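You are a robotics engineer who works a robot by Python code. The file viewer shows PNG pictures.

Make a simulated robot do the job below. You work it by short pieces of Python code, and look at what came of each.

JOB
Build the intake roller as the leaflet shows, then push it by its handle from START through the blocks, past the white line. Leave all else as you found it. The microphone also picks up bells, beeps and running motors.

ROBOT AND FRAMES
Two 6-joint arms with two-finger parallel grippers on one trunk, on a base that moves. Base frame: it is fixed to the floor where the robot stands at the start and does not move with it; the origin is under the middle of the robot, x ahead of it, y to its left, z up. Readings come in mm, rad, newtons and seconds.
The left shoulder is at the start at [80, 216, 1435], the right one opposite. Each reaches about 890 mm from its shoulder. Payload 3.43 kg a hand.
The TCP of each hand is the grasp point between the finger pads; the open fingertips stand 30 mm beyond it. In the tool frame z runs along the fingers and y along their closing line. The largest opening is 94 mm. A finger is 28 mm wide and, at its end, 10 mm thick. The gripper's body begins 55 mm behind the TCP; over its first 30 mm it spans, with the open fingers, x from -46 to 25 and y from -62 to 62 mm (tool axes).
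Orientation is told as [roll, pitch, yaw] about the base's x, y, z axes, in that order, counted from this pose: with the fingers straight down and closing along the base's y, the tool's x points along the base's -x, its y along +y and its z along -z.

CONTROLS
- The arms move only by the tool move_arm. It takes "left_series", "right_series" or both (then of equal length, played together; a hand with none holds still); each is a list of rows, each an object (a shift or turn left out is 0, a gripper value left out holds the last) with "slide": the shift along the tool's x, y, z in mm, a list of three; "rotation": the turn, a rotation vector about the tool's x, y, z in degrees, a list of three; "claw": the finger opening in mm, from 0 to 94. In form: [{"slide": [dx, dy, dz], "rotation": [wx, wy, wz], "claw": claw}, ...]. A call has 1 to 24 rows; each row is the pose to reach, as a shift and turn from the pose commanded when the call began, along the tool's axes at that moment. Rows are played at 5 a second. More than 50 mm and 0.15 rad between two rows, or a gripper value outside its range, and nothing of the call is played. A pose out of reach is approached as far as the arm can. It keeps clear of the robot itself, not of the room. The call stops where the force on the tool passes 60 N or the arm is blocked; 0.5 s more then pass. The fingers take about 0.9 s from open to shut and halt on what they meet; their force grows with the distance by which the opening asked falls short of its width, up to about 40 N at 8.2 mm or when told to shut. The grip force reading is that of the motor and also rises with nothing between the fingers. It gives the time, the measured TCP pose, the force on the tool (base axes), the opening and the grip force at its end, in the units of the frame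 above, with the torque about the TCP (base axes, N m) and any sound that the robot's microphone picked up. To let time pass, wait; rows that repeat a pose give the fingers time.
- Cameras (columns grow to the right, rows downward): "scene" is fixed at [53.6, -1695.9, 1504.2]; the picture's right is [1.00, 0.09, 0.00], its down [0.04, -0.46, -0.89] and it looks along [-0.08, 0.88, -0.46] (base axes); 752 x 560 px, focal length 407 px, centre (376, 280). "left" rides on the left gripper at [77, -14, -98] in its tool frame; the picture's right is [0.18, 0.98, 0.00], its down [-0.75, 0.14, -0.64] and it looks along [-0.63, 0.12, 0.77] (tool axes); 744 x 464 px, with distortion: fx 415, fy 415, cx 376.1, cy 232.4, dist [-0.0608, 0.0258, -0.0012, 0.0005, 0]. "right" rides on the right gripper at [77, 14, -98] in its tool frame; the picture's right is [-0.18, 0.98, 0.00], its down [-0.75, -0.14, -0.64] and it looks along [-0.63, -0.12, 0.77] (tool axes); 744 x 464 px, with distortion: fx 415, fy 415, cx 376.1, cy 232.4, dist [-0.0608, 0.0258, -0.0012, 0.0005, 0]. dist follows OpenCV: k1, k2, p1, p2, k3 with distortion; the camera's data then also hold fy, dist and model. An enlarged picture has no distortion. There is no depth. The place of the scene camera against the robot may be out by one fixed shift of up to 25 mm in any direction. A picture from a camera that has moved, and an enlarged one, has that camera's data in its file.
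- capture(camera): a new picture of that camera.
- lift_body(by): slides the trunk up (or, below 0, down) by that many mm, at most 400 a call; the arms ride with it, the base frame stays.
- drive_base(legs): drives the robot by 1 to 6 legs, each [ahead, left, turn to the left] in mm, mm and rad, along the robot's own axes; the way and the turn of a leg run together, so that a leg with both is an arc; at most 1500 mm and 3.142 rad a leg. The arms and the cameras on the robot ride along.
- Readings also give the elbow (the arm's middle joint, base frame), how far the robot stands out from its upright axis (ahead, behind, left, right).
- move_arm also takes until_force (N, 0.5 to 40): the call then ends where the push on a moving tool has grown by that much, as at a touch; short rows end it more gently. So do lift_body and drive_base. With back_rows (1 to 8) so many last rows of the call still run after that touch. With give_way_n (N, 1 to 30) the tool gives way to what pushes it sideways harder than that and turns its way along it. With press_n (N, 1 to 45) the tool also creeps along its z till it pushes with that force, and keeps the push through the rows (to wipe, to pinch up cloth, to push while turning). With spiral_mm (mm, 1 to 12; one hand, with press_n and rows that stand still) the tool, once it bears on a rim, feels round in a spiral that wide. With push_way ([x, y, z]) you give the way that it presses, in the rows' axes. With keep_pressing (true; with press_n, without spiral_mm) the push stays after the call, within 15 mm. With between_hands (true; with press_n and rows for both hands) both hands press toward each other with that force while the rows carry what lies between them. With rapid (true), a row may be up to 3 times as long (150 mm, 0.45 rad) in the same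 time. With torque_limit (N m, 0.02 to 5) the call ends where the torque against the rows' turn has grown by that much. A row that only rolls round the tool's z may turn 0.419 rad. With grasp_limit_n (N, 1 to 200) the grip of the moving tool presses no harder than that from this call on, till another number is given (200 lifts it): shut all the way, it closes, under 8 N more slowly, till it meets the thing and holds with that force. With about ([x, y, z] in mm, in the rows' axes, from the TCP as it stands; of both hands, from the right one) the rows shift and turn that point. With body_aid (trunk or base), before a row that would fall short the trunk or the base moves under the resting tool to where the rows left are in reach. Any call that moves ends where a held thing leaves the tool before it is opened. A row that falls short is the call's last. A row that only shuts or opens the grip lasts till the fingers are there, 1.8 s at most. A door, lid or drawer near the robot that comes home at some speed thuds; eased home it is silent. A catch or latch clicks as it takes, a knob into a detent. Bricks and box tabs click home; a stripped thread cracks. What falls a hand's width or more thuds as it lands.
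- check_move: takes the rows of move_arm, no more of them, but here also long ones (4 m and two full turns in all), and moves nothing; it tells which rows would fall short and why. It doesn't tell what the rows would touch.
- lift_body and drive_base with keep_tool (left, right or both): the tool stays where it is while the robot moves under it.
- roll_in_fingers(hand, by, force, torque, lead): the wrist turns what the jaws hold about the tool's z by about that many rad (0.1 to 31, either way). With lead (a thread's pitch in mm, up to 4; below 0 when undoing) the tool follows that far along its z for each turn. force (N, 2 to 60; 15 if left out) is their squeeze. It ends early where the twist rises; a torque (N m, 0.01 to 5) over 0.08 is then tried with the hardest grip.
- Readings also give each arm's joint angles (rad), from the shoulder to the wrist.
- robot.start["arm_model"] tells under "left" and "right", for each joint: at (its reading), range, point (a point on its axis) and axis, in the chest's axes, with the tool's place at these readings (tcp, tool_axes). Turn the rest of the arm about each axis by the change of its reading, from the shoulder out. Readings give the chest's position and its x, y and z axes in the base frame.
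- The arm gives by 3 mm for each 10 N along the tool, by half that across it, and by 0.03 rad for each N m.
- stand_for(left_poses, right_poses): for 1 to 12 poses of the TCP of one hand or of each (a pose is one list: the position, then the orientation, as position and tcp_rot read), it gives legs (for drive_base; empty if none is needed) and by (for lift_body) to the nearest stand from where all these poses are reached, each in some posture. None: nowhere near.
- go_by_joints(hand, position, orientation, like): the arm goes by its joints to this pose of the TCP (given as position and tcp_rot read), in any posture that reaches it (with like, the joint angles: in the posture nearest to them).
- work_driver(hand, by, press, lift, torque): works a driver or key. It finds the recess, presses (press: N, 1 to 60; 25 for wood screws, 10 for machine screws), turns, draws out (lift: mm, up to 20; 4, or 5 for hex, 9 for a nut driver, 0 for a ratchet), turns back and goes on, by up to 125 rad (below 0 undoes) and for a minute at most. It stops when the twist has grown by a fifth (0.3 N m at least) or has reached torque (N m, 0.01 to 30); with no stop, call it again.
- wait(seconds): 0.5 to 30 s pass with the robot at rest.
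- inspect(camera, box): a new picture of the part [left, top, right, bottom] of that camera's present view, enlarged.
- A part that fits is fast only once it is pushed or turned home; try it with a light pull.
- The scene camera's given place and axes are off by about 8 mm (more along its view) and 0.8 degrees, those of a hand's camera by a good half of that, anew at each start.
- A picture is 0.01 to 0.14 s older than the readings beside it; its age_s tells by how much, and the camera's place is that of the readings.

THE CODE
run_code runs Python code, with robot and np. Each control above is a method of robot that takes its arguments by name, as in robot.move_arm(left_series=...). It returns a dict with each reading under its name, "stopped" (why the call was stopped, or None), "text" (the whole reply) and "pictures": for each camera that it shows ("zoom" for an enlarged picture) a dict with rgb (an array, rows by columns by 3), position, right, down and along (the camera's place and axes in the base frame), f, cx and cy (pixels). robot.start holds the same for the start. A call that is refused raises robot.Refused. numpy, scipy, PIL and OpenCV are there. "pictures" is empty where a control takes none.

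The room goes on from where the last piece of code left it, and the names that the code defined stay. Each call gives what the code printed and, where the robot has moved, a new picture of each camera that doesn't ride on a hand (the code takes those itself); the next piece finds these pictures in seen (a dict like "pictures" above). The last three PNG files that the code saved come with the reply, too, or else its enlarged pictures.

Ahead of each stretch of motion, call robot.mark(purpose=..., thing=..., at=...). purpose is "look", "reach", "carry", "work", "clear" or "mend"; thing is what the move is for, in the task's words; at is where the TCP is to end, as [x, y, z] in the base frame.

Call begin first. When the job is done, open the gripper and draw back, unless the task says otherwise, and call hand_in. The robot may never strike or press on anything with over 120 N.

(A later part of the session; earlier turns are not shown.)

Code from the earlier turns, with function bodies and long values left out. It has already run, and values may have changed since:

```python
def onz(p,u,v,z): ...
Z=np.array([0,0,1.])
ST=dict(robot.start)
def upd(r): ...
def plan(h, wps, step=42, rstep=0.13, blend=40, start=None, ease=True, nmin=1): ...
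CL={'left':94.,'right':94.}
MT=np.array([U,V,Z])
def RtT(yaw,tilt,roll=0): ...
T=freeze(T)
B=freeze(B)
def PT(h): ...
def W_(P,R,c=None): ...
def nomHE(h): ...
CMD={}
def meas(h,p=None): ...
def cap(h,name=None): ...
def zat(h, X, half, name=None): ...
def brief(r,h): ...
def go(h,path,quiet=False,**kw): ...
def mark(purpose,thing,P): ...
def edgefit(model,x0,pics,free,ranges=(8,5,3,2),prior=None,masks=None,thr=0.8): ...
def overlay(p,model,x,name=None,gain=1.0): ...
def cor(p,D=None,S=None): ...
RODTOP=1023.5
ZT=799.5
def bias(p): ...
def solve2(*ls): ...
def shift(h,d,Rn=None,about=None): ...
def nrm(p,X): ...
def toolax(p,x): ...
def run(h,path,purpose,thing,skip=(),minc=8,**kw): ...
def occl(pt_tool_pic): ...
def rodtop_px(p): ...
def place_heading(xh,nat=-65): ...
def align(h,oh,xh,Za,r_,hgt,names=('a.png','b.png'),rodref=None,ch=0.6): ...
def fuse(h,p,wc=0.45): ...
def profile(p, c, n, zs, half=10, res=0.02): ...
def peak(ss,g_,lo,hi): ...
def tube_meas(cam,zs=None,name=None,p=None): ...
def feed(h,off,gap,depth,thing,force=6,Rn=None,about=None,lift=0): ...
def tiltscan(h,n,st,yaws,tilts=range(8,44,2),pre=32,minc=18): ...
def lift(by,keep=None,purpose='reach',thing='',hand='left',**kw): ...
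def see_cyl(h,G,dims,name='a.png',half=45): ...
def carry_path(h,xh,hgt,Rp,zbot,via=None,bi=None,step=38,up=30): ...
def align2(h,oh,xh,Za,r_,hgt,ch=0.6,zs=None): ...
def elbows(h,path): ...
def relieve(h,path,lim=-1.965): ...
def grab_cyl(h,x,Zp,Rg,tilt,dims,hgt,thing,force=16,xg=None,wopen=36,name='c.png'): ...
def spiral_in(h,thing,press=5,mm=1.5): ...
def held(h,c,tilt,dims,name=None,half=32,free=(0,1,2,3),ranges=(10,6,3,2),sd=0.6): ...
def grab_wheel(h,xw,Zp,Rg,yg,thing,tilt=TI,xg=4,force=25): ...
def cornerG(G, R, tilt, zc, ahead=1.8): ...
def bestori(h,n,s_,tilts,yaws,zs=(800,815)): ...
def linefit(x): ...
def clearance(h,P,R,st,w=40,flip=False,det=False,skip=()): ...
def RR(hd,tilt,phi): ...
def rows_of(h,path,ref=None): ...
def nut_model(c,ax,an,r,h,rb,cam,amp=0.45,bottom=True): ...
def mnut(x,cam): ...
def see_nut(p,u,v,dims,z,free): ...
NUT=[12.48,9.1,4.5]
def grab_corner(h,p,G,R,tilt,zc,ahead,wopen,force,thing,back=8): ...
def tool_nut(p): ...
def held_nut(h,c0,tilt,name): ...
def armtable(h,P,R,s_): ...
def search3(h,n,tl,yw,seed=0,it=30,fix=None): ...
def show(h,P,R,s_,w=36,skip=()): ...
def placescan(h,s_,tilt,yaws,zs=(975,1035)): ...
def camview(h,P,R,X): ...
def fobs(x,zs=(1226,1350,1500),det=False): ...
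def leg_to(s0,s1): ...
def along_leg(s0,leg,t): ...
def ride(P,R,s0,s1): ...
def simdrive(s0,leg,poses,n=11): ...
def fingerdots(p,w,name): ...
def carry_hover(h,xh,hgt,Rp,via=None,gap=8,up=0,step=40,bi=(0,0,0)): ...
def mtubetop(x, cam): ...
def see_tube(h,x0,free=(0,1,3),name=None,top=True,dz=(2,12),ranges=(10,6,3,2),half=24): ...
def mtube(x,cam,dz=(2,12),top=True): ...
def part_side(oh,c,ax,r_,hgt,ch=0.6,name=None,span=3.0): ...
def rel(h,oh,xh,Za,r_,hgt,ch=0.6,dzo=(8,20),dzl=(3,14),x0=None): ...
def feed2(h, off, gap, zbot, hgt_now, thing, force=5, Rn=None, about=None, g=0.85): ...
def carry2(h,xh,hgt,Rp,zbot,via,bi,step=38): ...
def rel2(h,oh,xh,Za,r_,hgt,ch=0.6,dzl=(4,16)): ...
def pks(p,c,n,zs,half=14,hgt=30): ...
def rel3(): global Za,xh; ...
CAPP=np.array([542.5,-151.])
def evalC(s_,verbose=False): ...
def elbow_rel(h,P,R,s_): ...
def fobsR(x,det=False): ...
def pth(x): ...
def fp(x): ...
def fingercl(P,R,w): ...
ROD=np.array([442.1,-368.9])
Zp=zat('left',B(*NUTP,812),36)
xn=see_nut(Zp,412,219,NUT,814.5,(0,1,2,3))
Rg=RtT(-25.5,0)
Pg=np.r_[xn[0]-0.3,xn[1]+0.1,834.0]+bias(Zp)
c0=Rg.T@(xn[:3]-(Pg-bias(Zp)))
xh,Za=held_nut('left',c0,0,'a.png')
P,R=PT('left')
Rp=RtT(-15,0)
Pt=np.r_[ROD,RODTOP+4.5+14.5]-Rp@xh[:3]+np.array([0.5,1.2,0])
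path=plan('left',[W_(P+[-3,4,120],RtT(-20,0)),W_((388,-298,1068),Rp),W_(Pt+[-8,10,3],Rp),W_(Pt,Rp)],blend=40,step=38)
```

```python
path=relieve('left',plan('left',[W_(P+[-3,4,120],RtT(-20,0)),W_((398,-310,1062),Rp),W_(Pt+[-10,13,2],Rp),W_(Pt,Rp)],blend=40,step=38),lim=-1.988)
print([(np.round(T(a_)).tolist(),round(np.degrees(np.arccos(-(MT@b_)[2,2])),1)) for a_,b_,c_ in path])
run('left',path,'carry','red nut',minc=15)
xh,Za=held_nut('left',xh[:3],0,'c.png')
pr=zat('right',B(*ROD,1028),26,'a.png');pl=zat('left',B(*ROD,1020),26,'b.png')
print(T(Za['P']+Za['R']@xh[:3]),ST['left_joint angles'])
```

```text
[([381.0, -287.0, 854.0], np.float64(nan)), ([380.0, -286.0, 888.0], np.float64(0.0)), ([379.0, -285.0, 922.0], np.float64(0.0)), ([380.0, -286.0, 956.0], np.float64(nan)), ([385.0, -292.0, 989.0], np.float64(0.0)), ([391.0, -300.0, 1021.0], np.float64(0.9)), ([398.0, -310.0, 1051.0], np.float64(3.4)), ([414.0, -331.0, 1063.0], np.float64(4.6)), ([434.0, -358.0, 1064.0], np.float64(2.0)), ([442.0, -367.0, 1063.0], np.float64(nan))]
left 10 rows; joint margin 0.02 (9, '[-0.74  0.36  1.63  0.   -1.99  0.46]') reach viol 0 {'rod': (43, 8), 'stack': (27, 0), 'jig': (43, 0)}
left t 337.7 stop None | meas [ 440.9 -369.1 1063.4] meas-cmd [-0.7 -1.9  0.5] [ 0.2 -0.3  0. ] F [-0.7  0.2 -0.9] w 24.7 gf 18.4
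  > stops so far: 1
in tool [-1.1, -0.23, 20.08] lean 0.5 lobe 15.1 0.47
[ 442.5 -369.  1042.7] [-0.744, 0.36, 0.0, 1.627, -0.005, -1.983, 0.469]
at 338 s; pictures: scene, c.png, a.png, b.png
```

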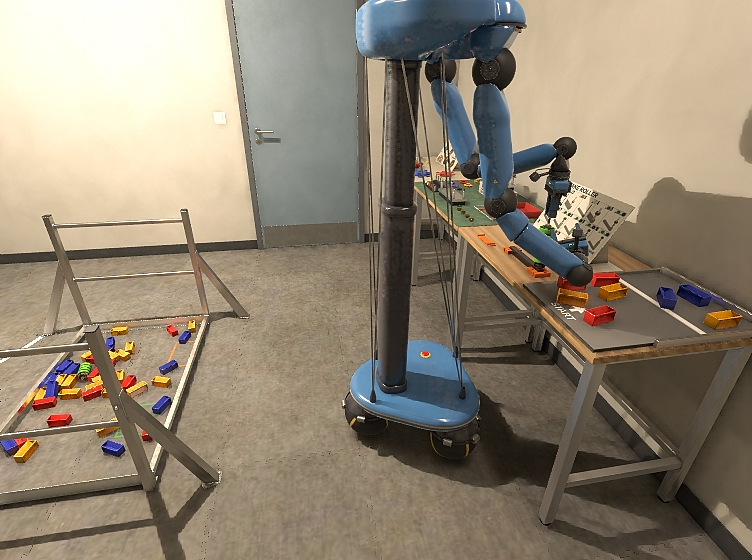

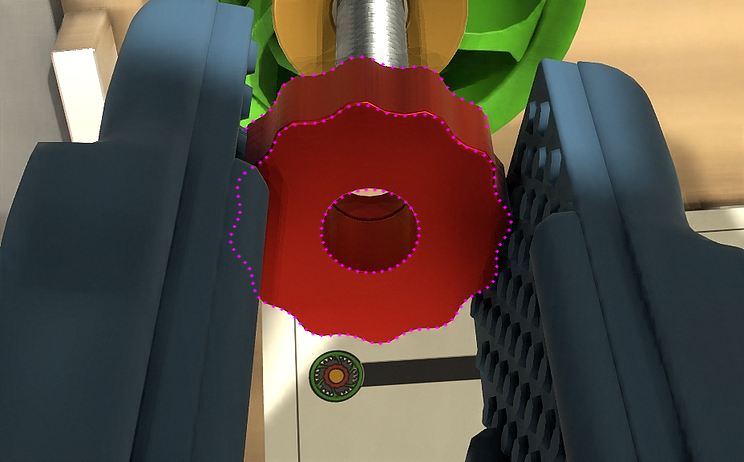

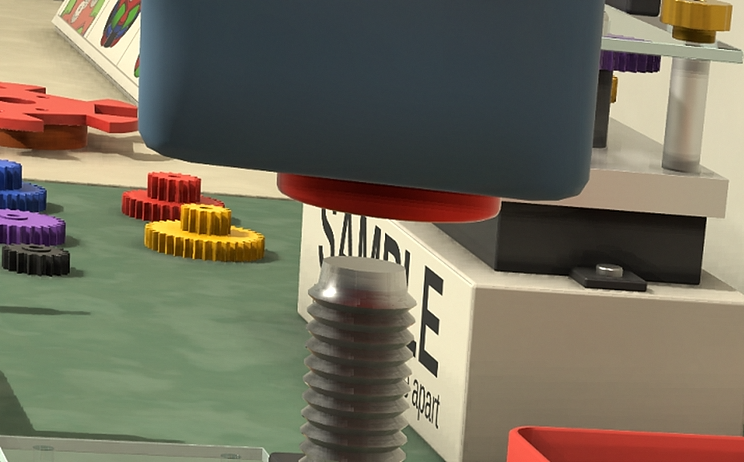

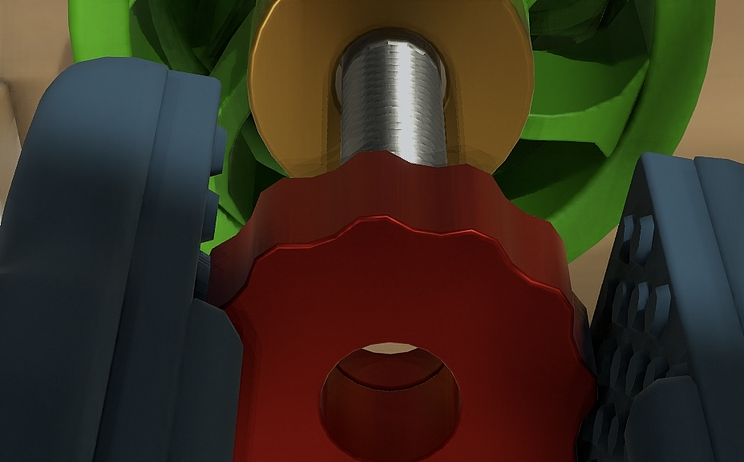

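```python
ct=T(Za['P']+Za['R']@xh[:3]);nL=nrm(pl,ROD);nR=nrm(pr,ROD)
print(nL,nR,'rod',pks(pl,ROD,nL,np.linspace(1000,1010,30),half=8,hgt=40),'nut',nL@(ct[:2]-ROD))
print('right collar',pks(pr,ROD,nR,np.linspace(1027.3,1028.3,6),half=12,hgt=150),'rod',pks(pr,ROD,nR,np.linspace(1021.5,1022.3,6),half=6,hgt=60))
```

```text
[0.1 1. ] [-1.   0.2] rod [(-5.02, 71), (-4.58, 212), (-3.56, 196), (-1.7, 41), (-0.0, 102), (0.4, 112), (0.7, 133), (2.42, 97), (3.14, 41), (3.46, 53), (4.56, 291), (5.54, 109), (6.04, 65)] nut -0.0344734484129877
right collar [(-8.92, 178), (-0.94, 687), (-0.62, 689), (-0.16, 696), (0.4, 749), (0.88, 679), (1.48, 657), (2.1, 694), (2.74, 386), (3.16, 253), (3.48, 379), (4.94, 354), (9.96, 418), (10.66, 268), (11.34, 389)] rod [(-5.22, 679), (-4.24, 339), (-3.94, 712), (-3.38, 131), (-2.78, 64), (-2.1, 66), (2.2, 80), (4.2, 144), (4.92, 258)]
at 338 s; pictures: none, as the robot has not moved
```

```python
off=solve2((nL,-0.53),(nR,-1.58));print(off)
P0_,Rn=shift('left',[-off[0]*.9,-off[1]*.9,0])
zs=[0.8,2.2,3.8,5,6.2,7.4,8.6,9.8,11,12.2]
mark('carry','red nut',B(*(P0_-[0,0,8])))
r=go('left',[W_(P0_+np.array([0,0,-z]),Rn,0) for z in zs],until_force=3)
pr=zat('right',B(*ROD,1024),26,'a.png');xh,Za=held_nut('left',xh[:3],0,'c.png')
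```

```text
[ 1.5 -0.6]
left t 340.0 stop None | meas [ 439.8 -369.4 1050.3] meas-cmd [-0.4 -2.7 -0.3] [0.1 0.1 0.1] F [-0.7  0.1 -0.4] w 24.7 gf 17.8
  > stops so far: 1
in tool [-1.17, -0.23, 20.21] lean 0.3 lobe 15.1 0.5
at 340 s; pictures: scene, a.png, c.png
```

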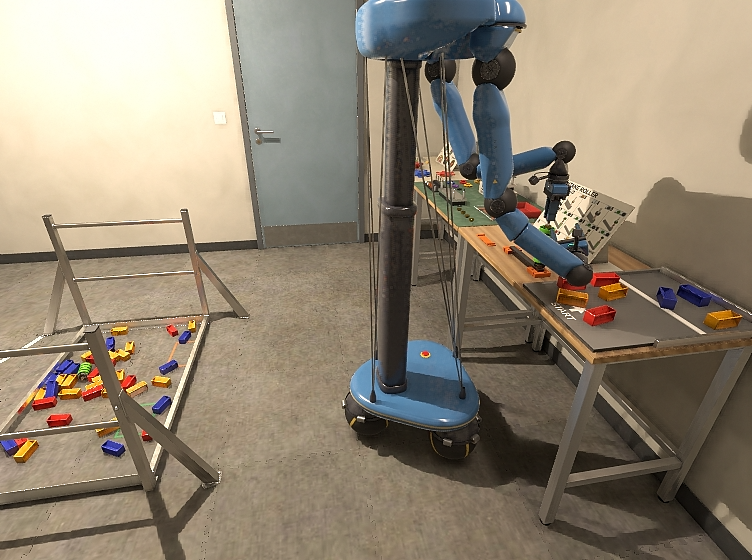

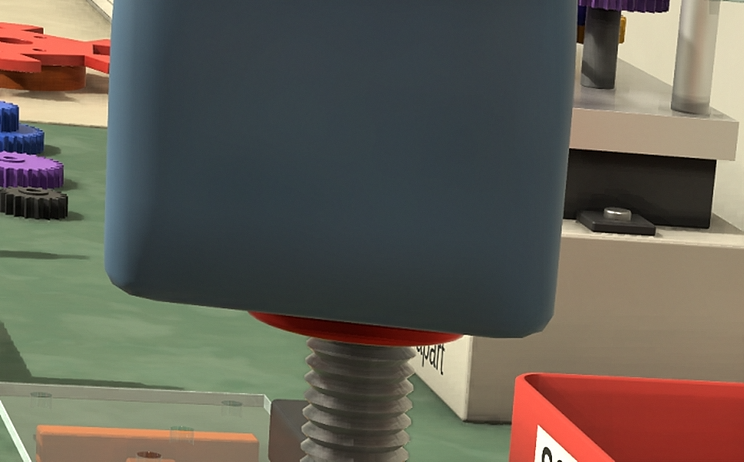

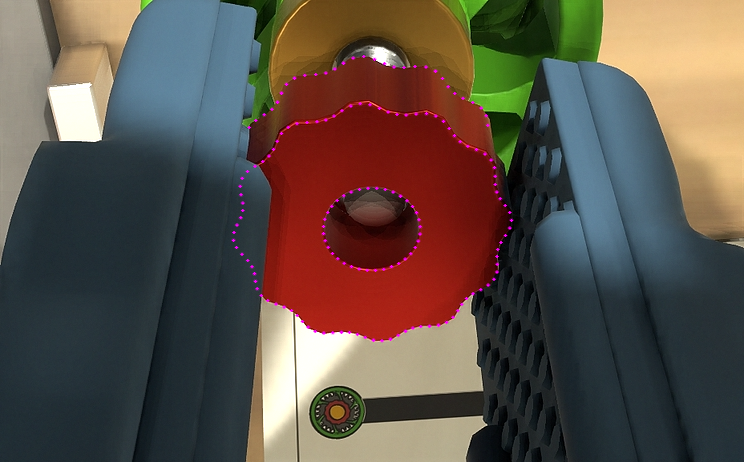

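```python
P,R=PT('left')
r=go('left',[W_(P+np.array([0,0,-z]),R,0) for z in np.arange(1.3,19,1.45)],until_force=3)
pr=zat('right',B(*ROD,1012),30,'a.png');xh,Za=held_nut('left',xh[:3],0,'c.png');print(T(Za['P']+Za['R']@xh[:3]))
```

```text
left t 342.6 stop stopped in row 11 (left hand): the force on the tool changed by as much as was asked; the commanded pose now lies on the row's line, as far along as the tool got | meas [ 439.6 -368.8 1038.1] meas-cmd [0. 0. 0.] [0.1 0.1 0.1] F [-0.2 -0.   0.3] w 24.7 gf 18.3
  > stops so far: 1
  > stopped in row 11 (left hand): the force on the tool changed by as much as was asked; the commanded pose now lies on the row's line, as far along as the tool got
in tool [-1.08, -0.25, 20.17] lean 0.1 lobe 15.1 0.43
[ 440.8 -369.3 1017.8]
at 343 s; pictures: scene, a.png, c.png
```

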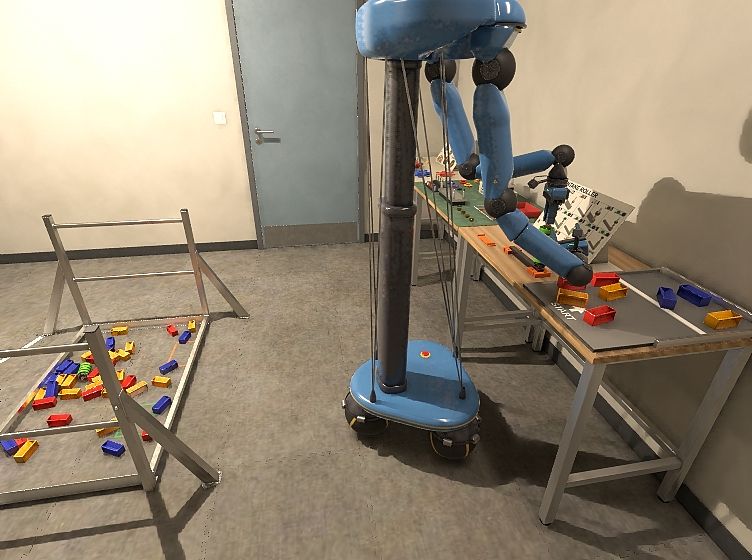

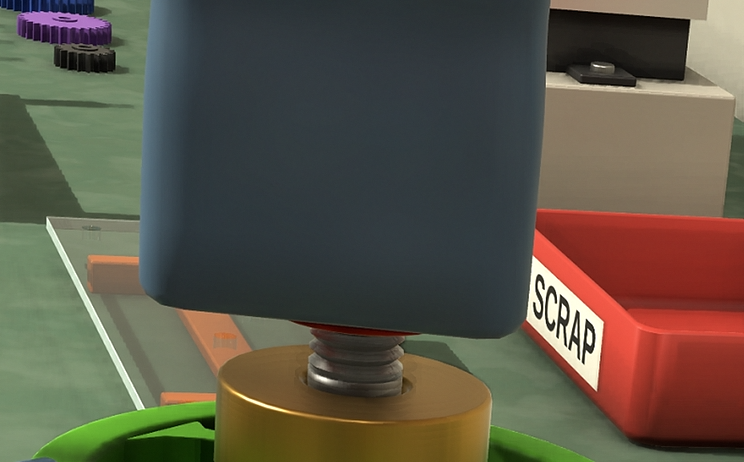

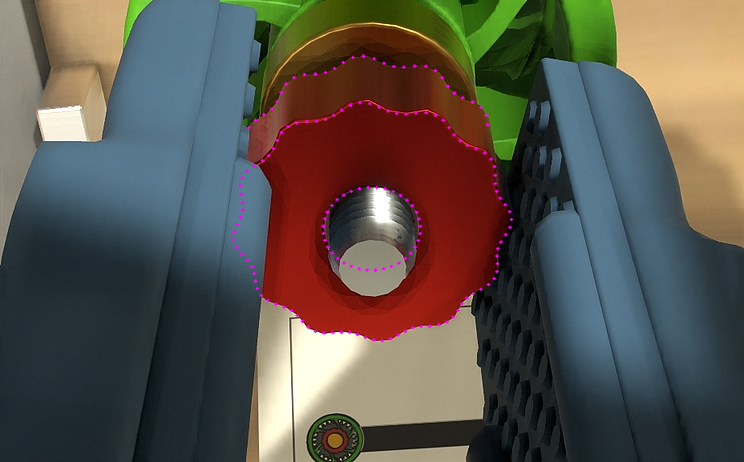

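```python
mark('work','red nut',CMD['left'][0]-Z*0.5)
n=16;rows=[dict(slide=[0,0,0],rotation=[0,0,float(np.degrees(0.146*(i+1)))],claw=0) for i in range(n)]
z0=meas('left')[0][2]
r=upd(robot.move_arm(left_series=rows,about=[-1.3,-0.2,0],press_n=3,torque_limit=0.3));print(r['text'])
CMD['left']=meas('left');print(T(CMD['left'][0]),CMD['left'][0][2]-z0)
pr=zat('right',B(*ROD,1006),24,'a.png');xh,Za=held_nut('left',xh[:3],0,'c.png')
```

```text
time: 346.4
left_position: [528.7, -227.0, 1036.5]
left_tcp_rot: [0.001, 0.003, -2.311]
left_wrist_force: [0.2, -0.9, 1.1]
left_ft_torque: [-0.01, -0.03, -0.01]
left_gripper_width: 24.7
left_gripper_force: 17.9
left_joint angles: [-0.737, 0.342, 0.0, 1.571, 0.0, -1.911, -1.876]
left_elbow: [244.3, -95.1, 1173.7]
right_position: [554.1, -349.3, 1007.8]
right_tcp_rot: [2.28, 1.162, 0.62]
right_wrist_force: [0.7, -0.3, -0.1]
right_ft_torque: [-0.02, -0.01, -0.04]
right_gripper_width: 67.7
right_gripper_force: 0.1
right_joint angles: [0.625, 0.093, 0.0, 0.969, 1.674, -1.937, 0.801]
right_elbow: [299.8, -463.5, 1141.8]
left joints allow a turn about the tool's z of: [1.047, -4.887]
trunk travel left (down, up): [-831.0, 9.0]
robot x, y, heading: [94.1, -258.1, 0.301]
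stands out: [512.0, 363.0, 369.0, 465.0]
chest position: [91.0, -258.6, 1499.5]
chest axes: [[0.9555, 0.2951, -0.0001], [-0.2951, 0.9555, 0.0001], [0.0001, 0.0, 1.0]]
stops so far: 1
[ 442.  -367.9 1037. ] -1.1300192750752558
in tool [-0.97, -0.26, 19.95] lean 0.1 lobe 15.2 0.47
at 346 s; pictures: scene, a.png, c.png
```

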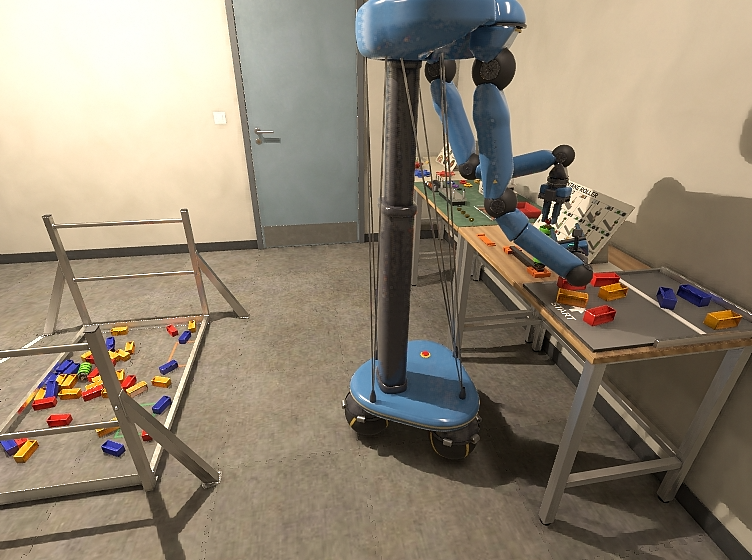

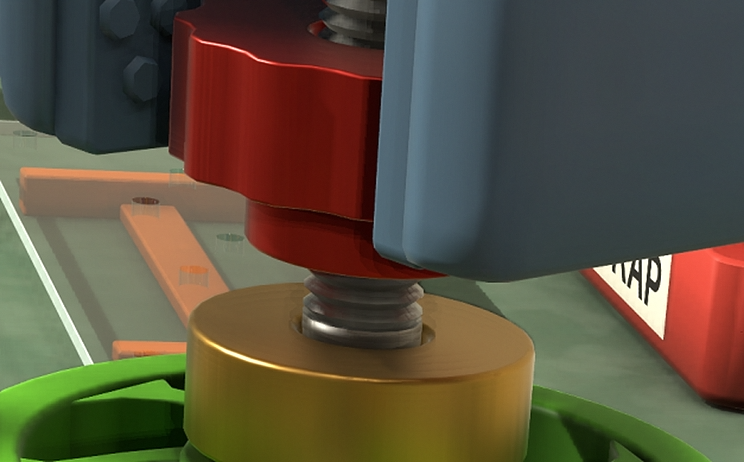

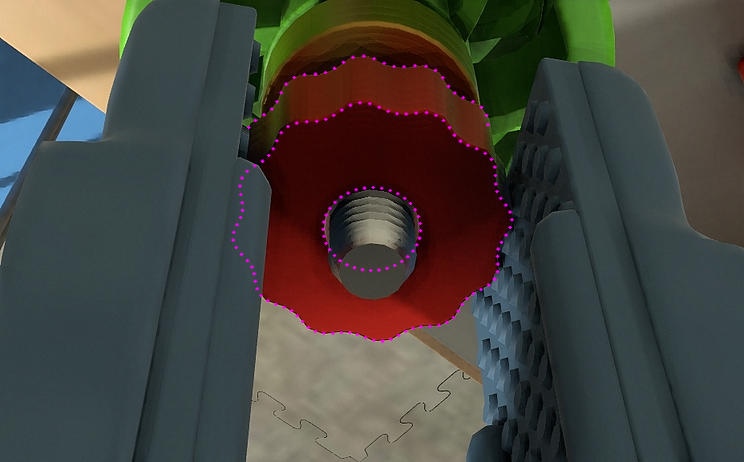

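```python
sl=[-1.2,-0.2,0.3]
rows=[dict(slide=[0,0,0],rotation=[0,0,0],claw=34),dict(slide=sl,rotation=[0,0,0],claw=34)]+[dict(slide=sl,rotation=[0,0,-float(np.degrees(x))],claw=34) for x in(0.3,0.7,1.1,1.5,1.9,2.3,2.6)]
mark('work','red nut',CMD['left'][0]-Z*3)
r=upd(robot.move_arm(left_series=rows));print(T(meas('left')[0]),r['left_joint angles'])
r=upd(robot.roll_in_fingers(hand='left',by=12.6,force=15,lead=1.25));CMD['left']=meas('left');CL['left']=34
brief(r,'left');print(r['left_joint angles'])
pr=zat('right',B(*ROD,1006),24,'a.png');p=cap('left','b.png')
```

```text
[ 440.5 -368.5 1035.2] [-0.74, 0.34, 0.0, 1.569, 0.003, -1.909, 0.738]
left t 393.6 stop None | meas [ 440.3 -368.4 1033.9] meas-cmd [0. 0. 0.] [0. 0. 0.] F [-0.3 -0.9 -0.2] w 39.2 gf 0.0
  > stops so far: 1
  > fingers rolled: 12.601
  > strokes: 5
[-0.738, 0.337, 0.0, 1.567, 0.003, -1.902, -2.45]
at 394 s; pictures: scene, a.png, b.png
```

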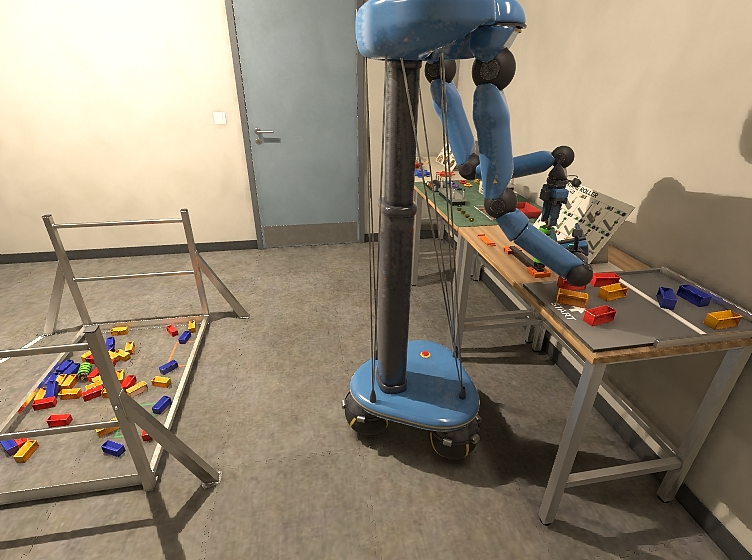

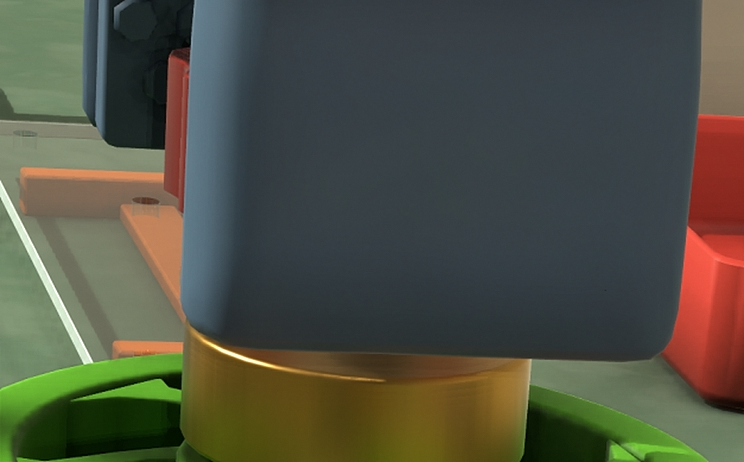

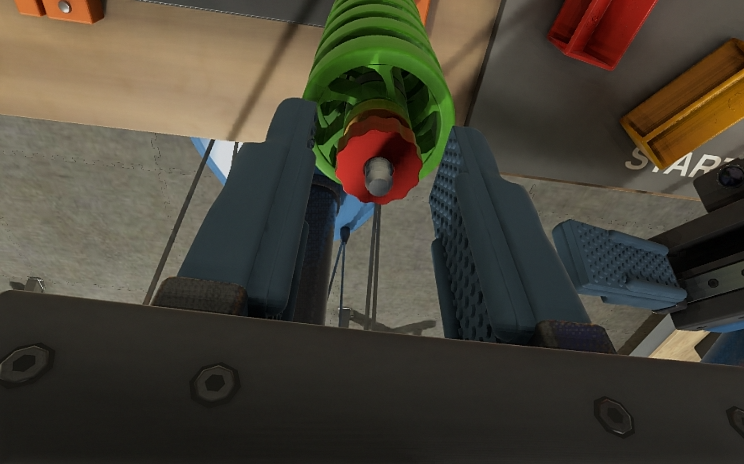

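```python
mark('work','red nut',CMD['left'][0]-Z*3)
r=upd(robot.roll_in_fingers(hand='left',by=20,force=15,torque=0.15,lead=1.25));CMD['left']=meas('left');CL['left']=r['left_gripper_width']
brief(r,'left');print(r['left_joint angles'],r['left_ft_torque'])
pr=zat('right',B(*ROD,1006),24,'a.png');p=cap('left','b.png')
```

```text
left t 452.6 stop the twist at the wrist rose to the torque asked for | meas [ 441.1 -369.  1032.1] meas-cmd [0. 0. 0.] [0. 0. 0.] F [-0.2  0.1  0.1] w 40.3 gf 0.0
  > stops so far: 1
  > fingers rolled: 10.28
  > strokes: 6
  > stopped: the twist at the wrist rose to the torque asked for
[-0.735, 0.344, 0.0, 1.548, 0.01, -1.902, 0.792] [-0.04, 0.02, 0.02]
at 453 s; pictures: scene, a.png, b.png
```

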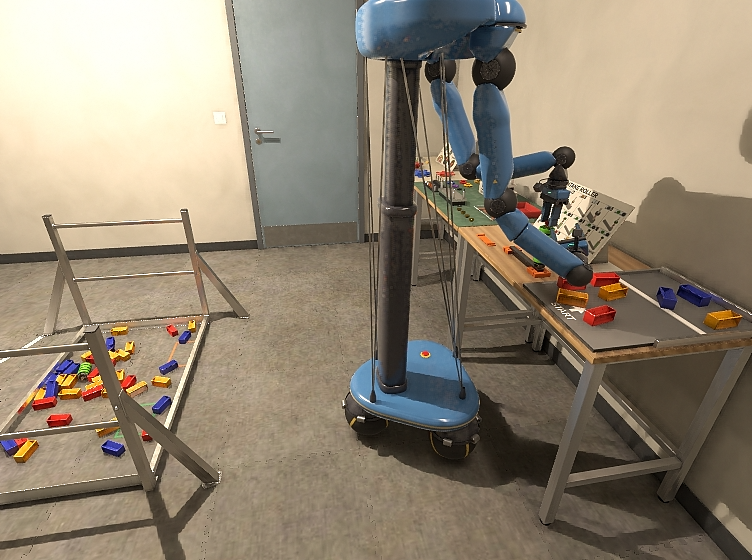

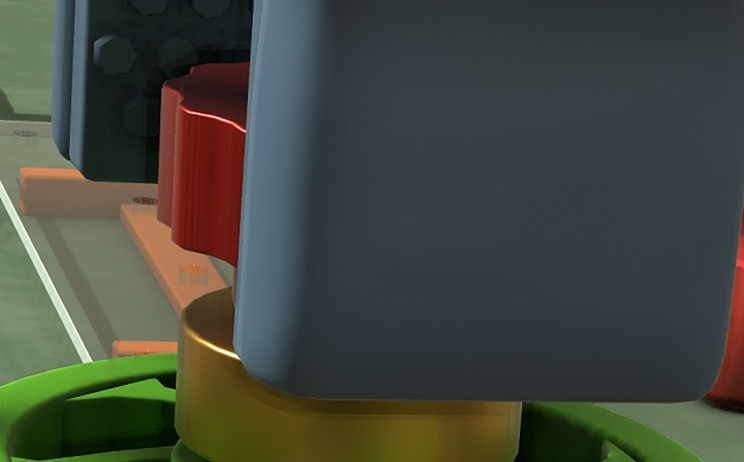

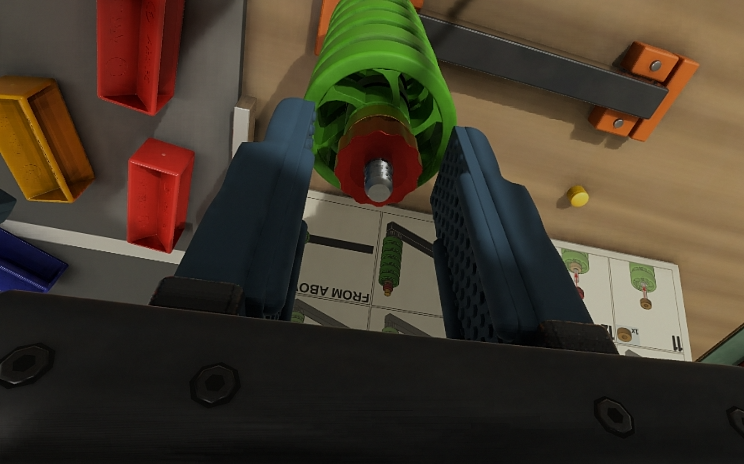

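```python
P,R=PT('left');Rg=RtT(-15,0);Ppre=np.r_[CAPP,866.]+[-1,1.5,0]
path=relieve('left',plan('left',[W_(P+[6,0,27],R,40),W_((510,-270,1030),RtT(-8,0),34),W_(Ppre+[-3,-10,60],Rg,30),W_(Ppre,Rg,30)],blend=30,step=40),lim=-1.985)
print([(np.round(T(a_)).tolist(),round(fingercl(T(a_),MT@b_,c_))) for a_,b_,c_ in path])
run('left',path,'reach','yellow cap',minc=15)
pr=zat('right',B(*ROD,1006),26,'b.png')
Zp=zat('left',B(*CAPP,808),26,'a.png')
```

```text
[([446.0, -368.0, 1051.0], 16), ([462.0, -345.0, 1052.0], 4), ([481.0, -315.0, 1043.0], 27), ([500.0, -285.0, 1034.0], 47), ([513.0, -257.0, 1017.0], 76), ([520.0, -230.0, 993.0], 103), ([527.0, -204.0, 968.0], 130), ([534.0, -178.0, 943.0], 157), ([539.0, -159.0, 914.0], 177), ([541.0, -152.0, 879.0], 185), ([542.0, -150.0, 866.0], 187)]
left 11 rows; joint margin 0.05 (1, '[-0.67  0.36  1.59  0.01 -1.96  0.68]') reach viol 0 {'rod': (32, 1)}
left t 455.3 stop None | meas [ 540.5 -148.3  867. ] meas-cmd [-1.   1.2  1. ] [0.1 0.1 0.2] F [-0.2  0.1 -0.6] w 29.7 gf 0.0
  > stops so far: 1
at 455 s; pictures: scene, b.png, a.png
```

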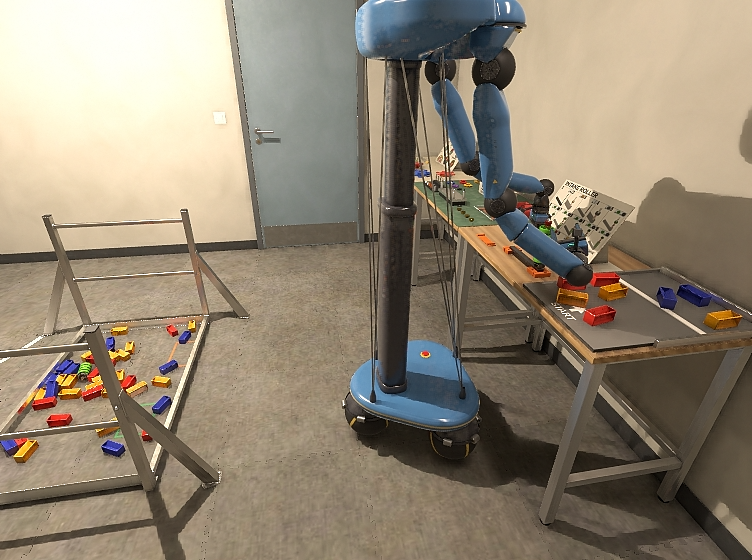

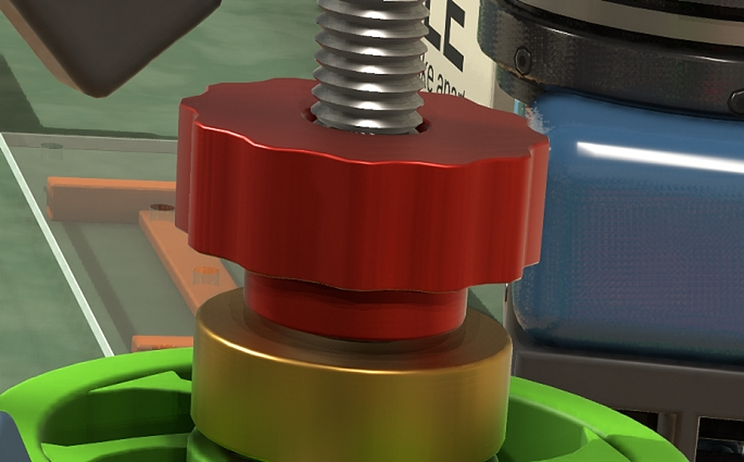

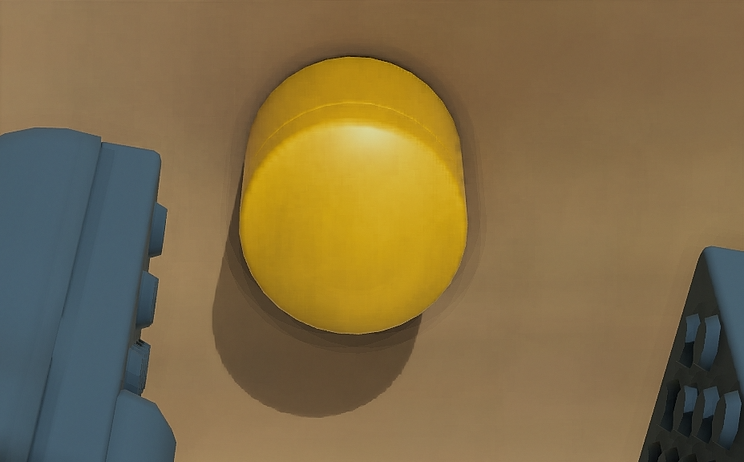

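```python
def cap_model(c,ax,r,hgt,cam,ch=0.4):
    w=cam-c;w=w-ax*(w@ax);dd=np.linalg.norm(w);w/=dd;n=np.cross(ax,w);Ps=[];Ts=[]
    for t in np.linspace(-1.3,1.3,22): rr=np.cos(t)*w+np.sin(t)*n;Ps.append(c-ax*hgt+r*rr);Ts.append(np.cross(ax,rr))
    for t in np.linspace(-1.45,1.45,22): rr=-np.cos(t)*w+np.sin(t)*n;Ps.append(c-ax*ch+(r-ch*.3)*rr);Ts.append(np.cross(ax,rr))
    for sg in(1,-1):
        for z in np.linspace(2,hgt-2,6): Ps.append(c-ax*z+r*(sg*n*np.sqrt(1-(r/dd)**2)+w*r/dd));Ts.append(ax)
    return np.array(Ps),np.array(Ts)
mcap=lambda x,cam:cap_model(B(x[0],x[1],ZT+x[3]),Z,x[2],x[3],cam)
g=T(onz(cor(Zp),354,230,812));xc,e=edgefit(mcap,np.r_[g[:2],7.6,12.5],[Zp],(0,1,2,3),ranges=(14,8,4,2));print(np.round(xc,2).tolist(),e,bias(Zp));overlay(Zp,mcap,xc,'a.png',1.4)
pr=zat('right',B(*ROD,998),17,'b.png')
```

```text
[541.19, -151.39, 8.02, 11.82] 0.18413819788177402 [ 0.2 -0.7 -0.4]
at 455 s; pictures: a.png, b.png
```

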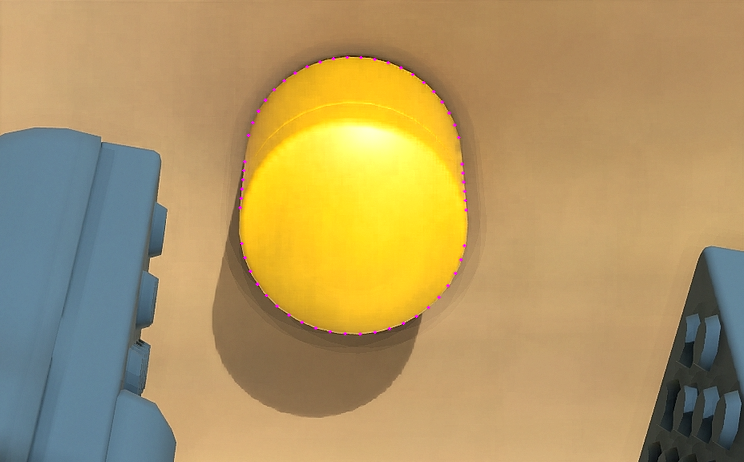

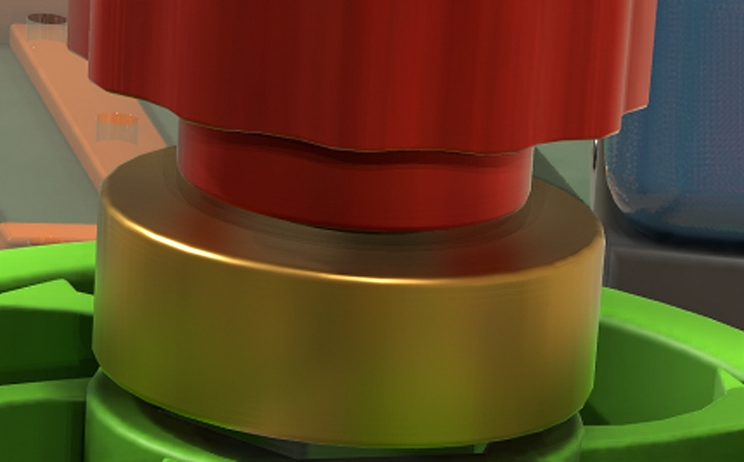

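```python
CAPD=[8.0,11.8];Pg=np.r_[xc[0],xc[1],832.8]+bias(Zp)*[1,1,0]
path=plan('left',[W_(Pg+np.array([0,0,14]),Rg,30),W_(Pg,Rg,30)],step=16,blend=8)
run('left',path+[W_(Pg,Rg,0),W_(Pg,Rg,0)],'reach','yellow cap',grasp_limit_n=28,minc=10)
def held_cap(c0,name):
    P,R=CMD['left'];p=zat('left',P+R@np.array(c0),24)
    m=lambda x,cam:cap_model(p['P']+p['R']@x[:3],toolax(p,x),CAPD[0],CAPD[1],cam)
    vw=np.array(c0)-nomHE('left')[0];vw/=np.linalg.norm(vw)
    x,e=edgefit(m,np.r_[c0,0,0],[p],(0,1,2),ranges=(14,8,4,2),prior=lambda z:np.full(12,(z[2]-c0[2])*1.0),masks=[occl(p)])
    print('in tool',np.round(x[:3],2).tolist(),round(e,2));overlay(p,m,x,name,1.5);return x,p
c0=Rg.T@(np.r_[xc[:2],ZT+11.8]-T(meas('left')[0]));c0[1]=-.2;print(c0)
xk,Za=held_cap(c0,'a.png')
```

```text
left 6 rows; joint margin 0.66 (0, '[-0.22  0.35  1.    0.   -1.35 -0.06]') reach viol 0 {'table': (38, 3), 'jig': (26, 4)}
left t 458.7 stop None | meas [ 541.1 -152.1  833.7] meas-cmd [-0.3  0.   0.9] [0.1 0.2 0.2] F [-1.1 -0.6  0.2] w 14.7 gf 24.2
  > stops so far: 1
[ 0.1 -0.2 22.4]
in tool [0.1, -0.26, 21.07] 0.3
at 459 s; pictures: scene, a.png
```

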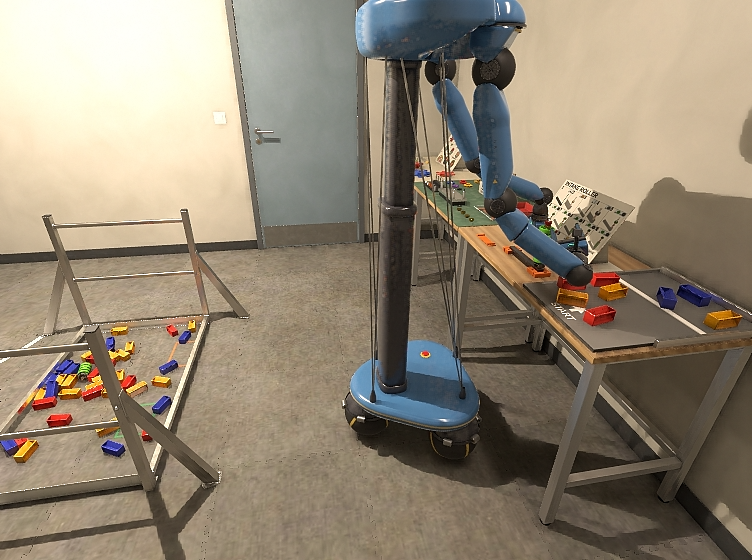

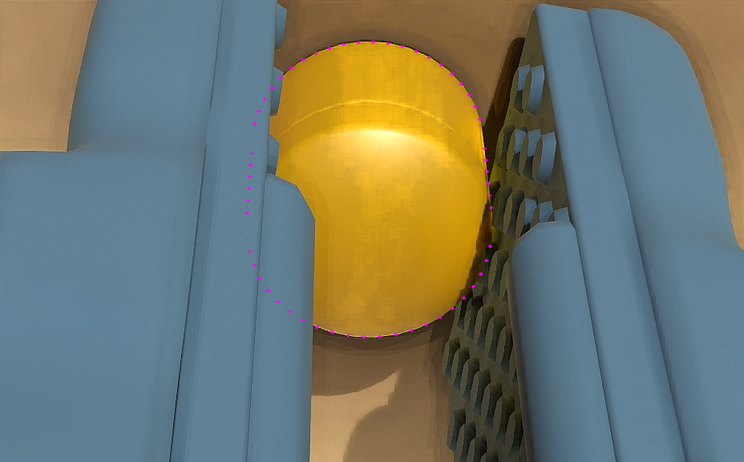

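```python
P,R=PT('left');Rp=RtT(-15,0);Pt=np.array([441.0,-368.7,1062.0])
path=relieve('left',plan('left',[W_(P+[-2,-4,70],R),W_((500,-280,1050),Rp),W_(Pt+[14,20,3],Rp),W_(Pt,Rp)],blend=45,step=40),lim=-1.988)
fc=[round(fingercl(T(a_),MT@b_,15)) for a_,b_,c_ in path];print([np.round(T(a_)).tolist() for a_,b_,c_ in path],fc)
if min(fc)>=5:
    run('left',path,'carry','yellow cap',minc=15)
    xk,Za=held_cap(xk[:3],'c.png')
    pr=zat('right',B(*ROD,1028),26,'a.png');pl=zat('left',B(*ROD,1020),22,'b.png')
    ct=T(Za['P']+Za['R']@xk[:3]);nL=nrm(pl,ROD);nR=nrm(pr,ROD)
    print(ct,'rod',pks(pl,ROD,nL,np.linspace(1011.5,1016,20),half=7,hgt=40),'nut',pks(pl,ROD,nL,np.linspace(1004,1010,20),half=15,hgt=100),'cap',nL@(ct[:2]-ROD))
```

```text
[[541.0, -153.0, 854.0], [539.0, -158.0, 890.0], [534.0, -173.0, 922.0], [527.0, -197.0, 951.0], [519.0, -220.0, 979.0], [511.0, -244.0, 1008.0], [503.0, -269.0, 1034.0], [489.0, -296.0, 1052.0], [469.0, -327.0, 1060.0], [449.0, -358.0, 1064.0], [441.0, -369.0, 1062.0]] [191, 186, 170, 145, 120, 95, 72, 51, 27, 8, 7]
left 11 rows; joint margin 0.02 (10, '[-0.74  0.36  1.62  0.   -1.98  0.47]') reach viol 0 {'rod': (42, 9)}
left t 461.4 stop None | meas [ 440.  -370.8 1061.1] meas-cmd [-1.  -2.1 -0.9] [0.2 0.  0.2] F [-0.5  0.6  0.1] w 14.7 gf 23.6
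  > stops so far: 1
in tool [0.09, -0.26, 21.07] 0.07
[ 440.4 -370.2 1040.4] rod [(4.88, 356), (5.18, 129), (5.62, 116), (6.04, 86)] nut [(-12.96, 143), (-8.48, 138), (-7.7, 420), (-3.58, 130), (-3.2, 301), (-2.88, 121), (0.72, 142), (1.18, 118), (2.74, 112), (4.78, 267), (5.24, 217), (12.24, 215)] cap -1.3776240263442057
at 461 s; pictures: scene, c.png, a.png, b.png
```

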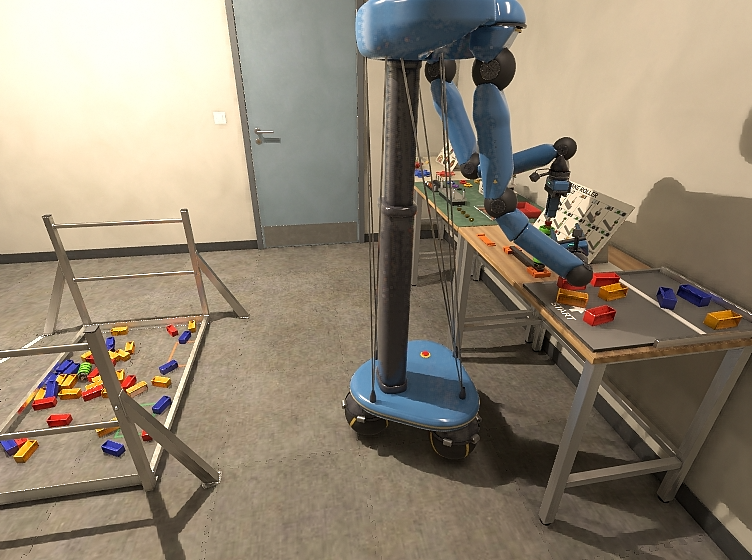

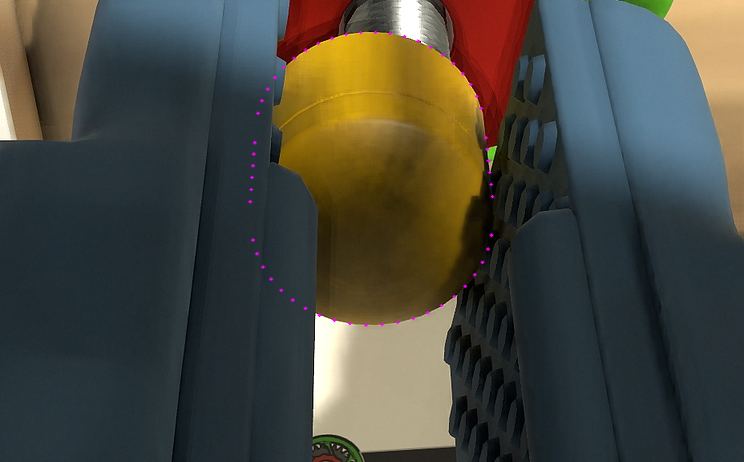

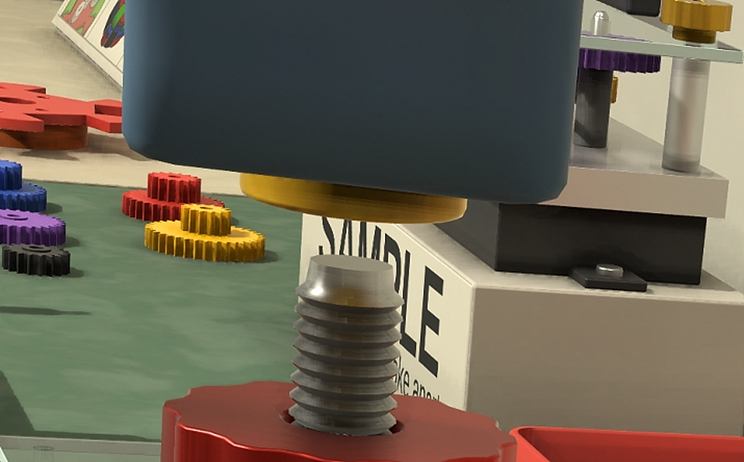

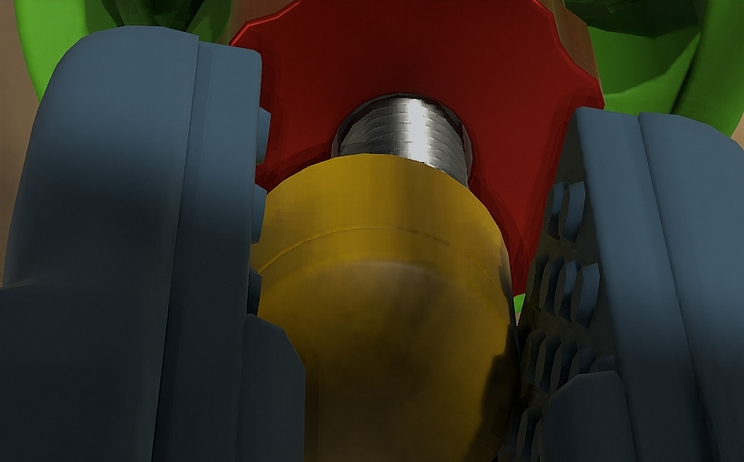

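```python
off=solve2((nL,-2.15),(nR,0.0));print(off)
Pn,Rn=shift('left',[-off[0]*.9,-off[1]*.9,-1.8])
go('left',plan('left',[W_(Pn,Rn)],step=3,ease=False))
xk,Za=held_cap(xk[:3],'c.png')
pr=zat('right',B(*ROD,1028),26,'a.png');pl=zat('left',B(*ROD,1020),22,'b.png')
ct=T(Za['P']+Za['R']@xk[:3]);nL=nrm(pl,ROD);nR=nrm(pr,ROD)
print(ct,'rod',pks(pl,ROD,nL,np.linspace(1007,1010,20),half=7,hgt=80),'cap',nL@(ct[:2]-ROD))
```

```text
[-0.5 -2.1]
left t 461.8 stop None | meas [ 439.3 -368.7 1060.6] meas-cmd [-2.2 -1.9  0.4] [ 0.2 -0.   0.1] F [0.7 0.8 0.4] w 14.7 gf 23.8
  > stops so far: 1
in tool [0.05, -0.24, 21.12] 0.1
[ 440.6 -368.4 1039.4] rod [(-6.62, 374), (-6.02, 385), (-4.44, 81), (-4.14, 621), (-3.54, 456), (4.36, 209), (4.92, 623)] cap 0.4044904552604126
at 462 s; pictures: scene, c.png, a.png, b.png
```

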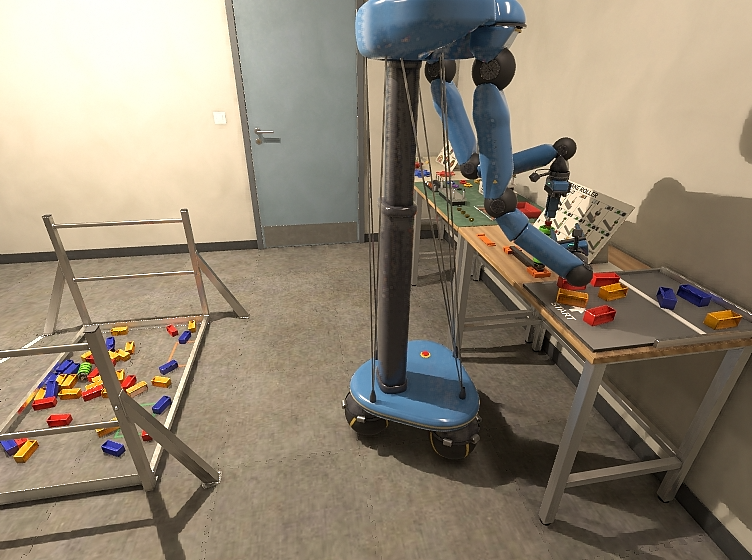

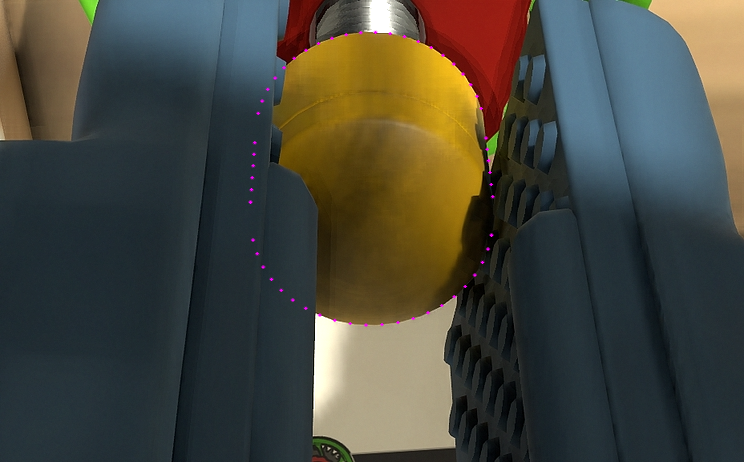

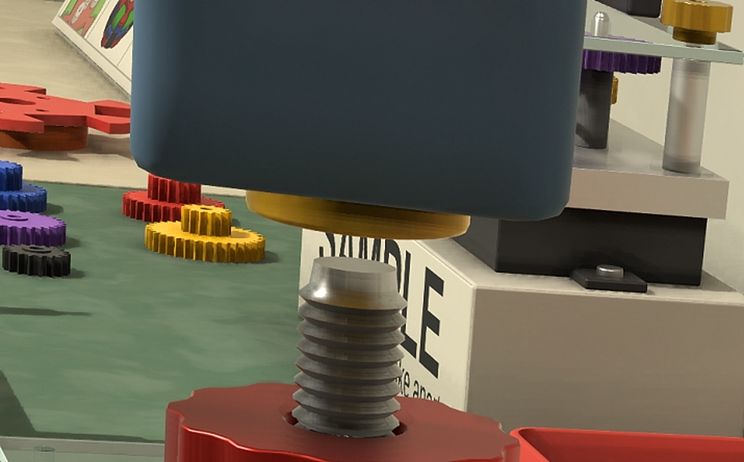

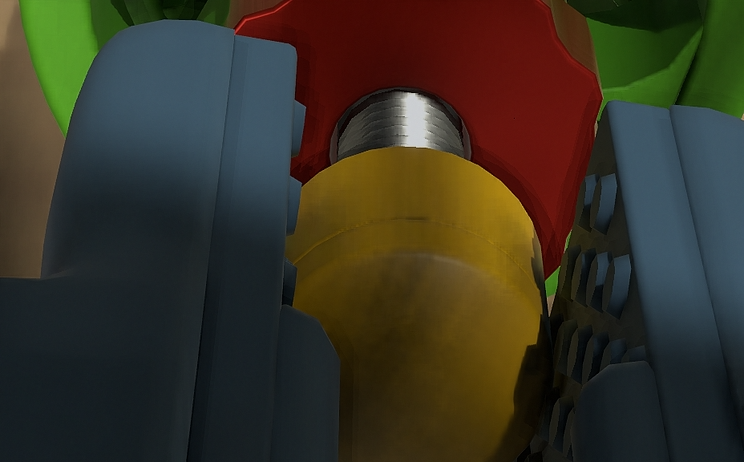

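```python
P,R=PT('left');z0=meas('left')[0][2]
mark('work','yellow cap',B(*(P-[0,0,13])))
r=go('left',[W_(P+np.array([0,0,-z]),R,0) for z in np.arange(1.5,22,1.5)],until_force=18);print(meas('left')[0][2]-z0)
pr=zat('right',B(*ROD,1018),26,'a.png');xk2,Za=held_cap(xk[:3],'c.png')
```

```text
left t 464.9 stop None | meas [ 441.5 -368.2 1047.1] meas-cmd [-0.  -1.5  7.9] [-0.1 -0.5  0.2] F [-1.1 -1.6 15.3] w 14.8 gf 24.1
  > heard: snap
  > stops so far: 1
-13.58738100086498
in tool [0.17, -0.26, 19.7] 0.26
at 465 s; pictures: scene, a.png, c.png
```

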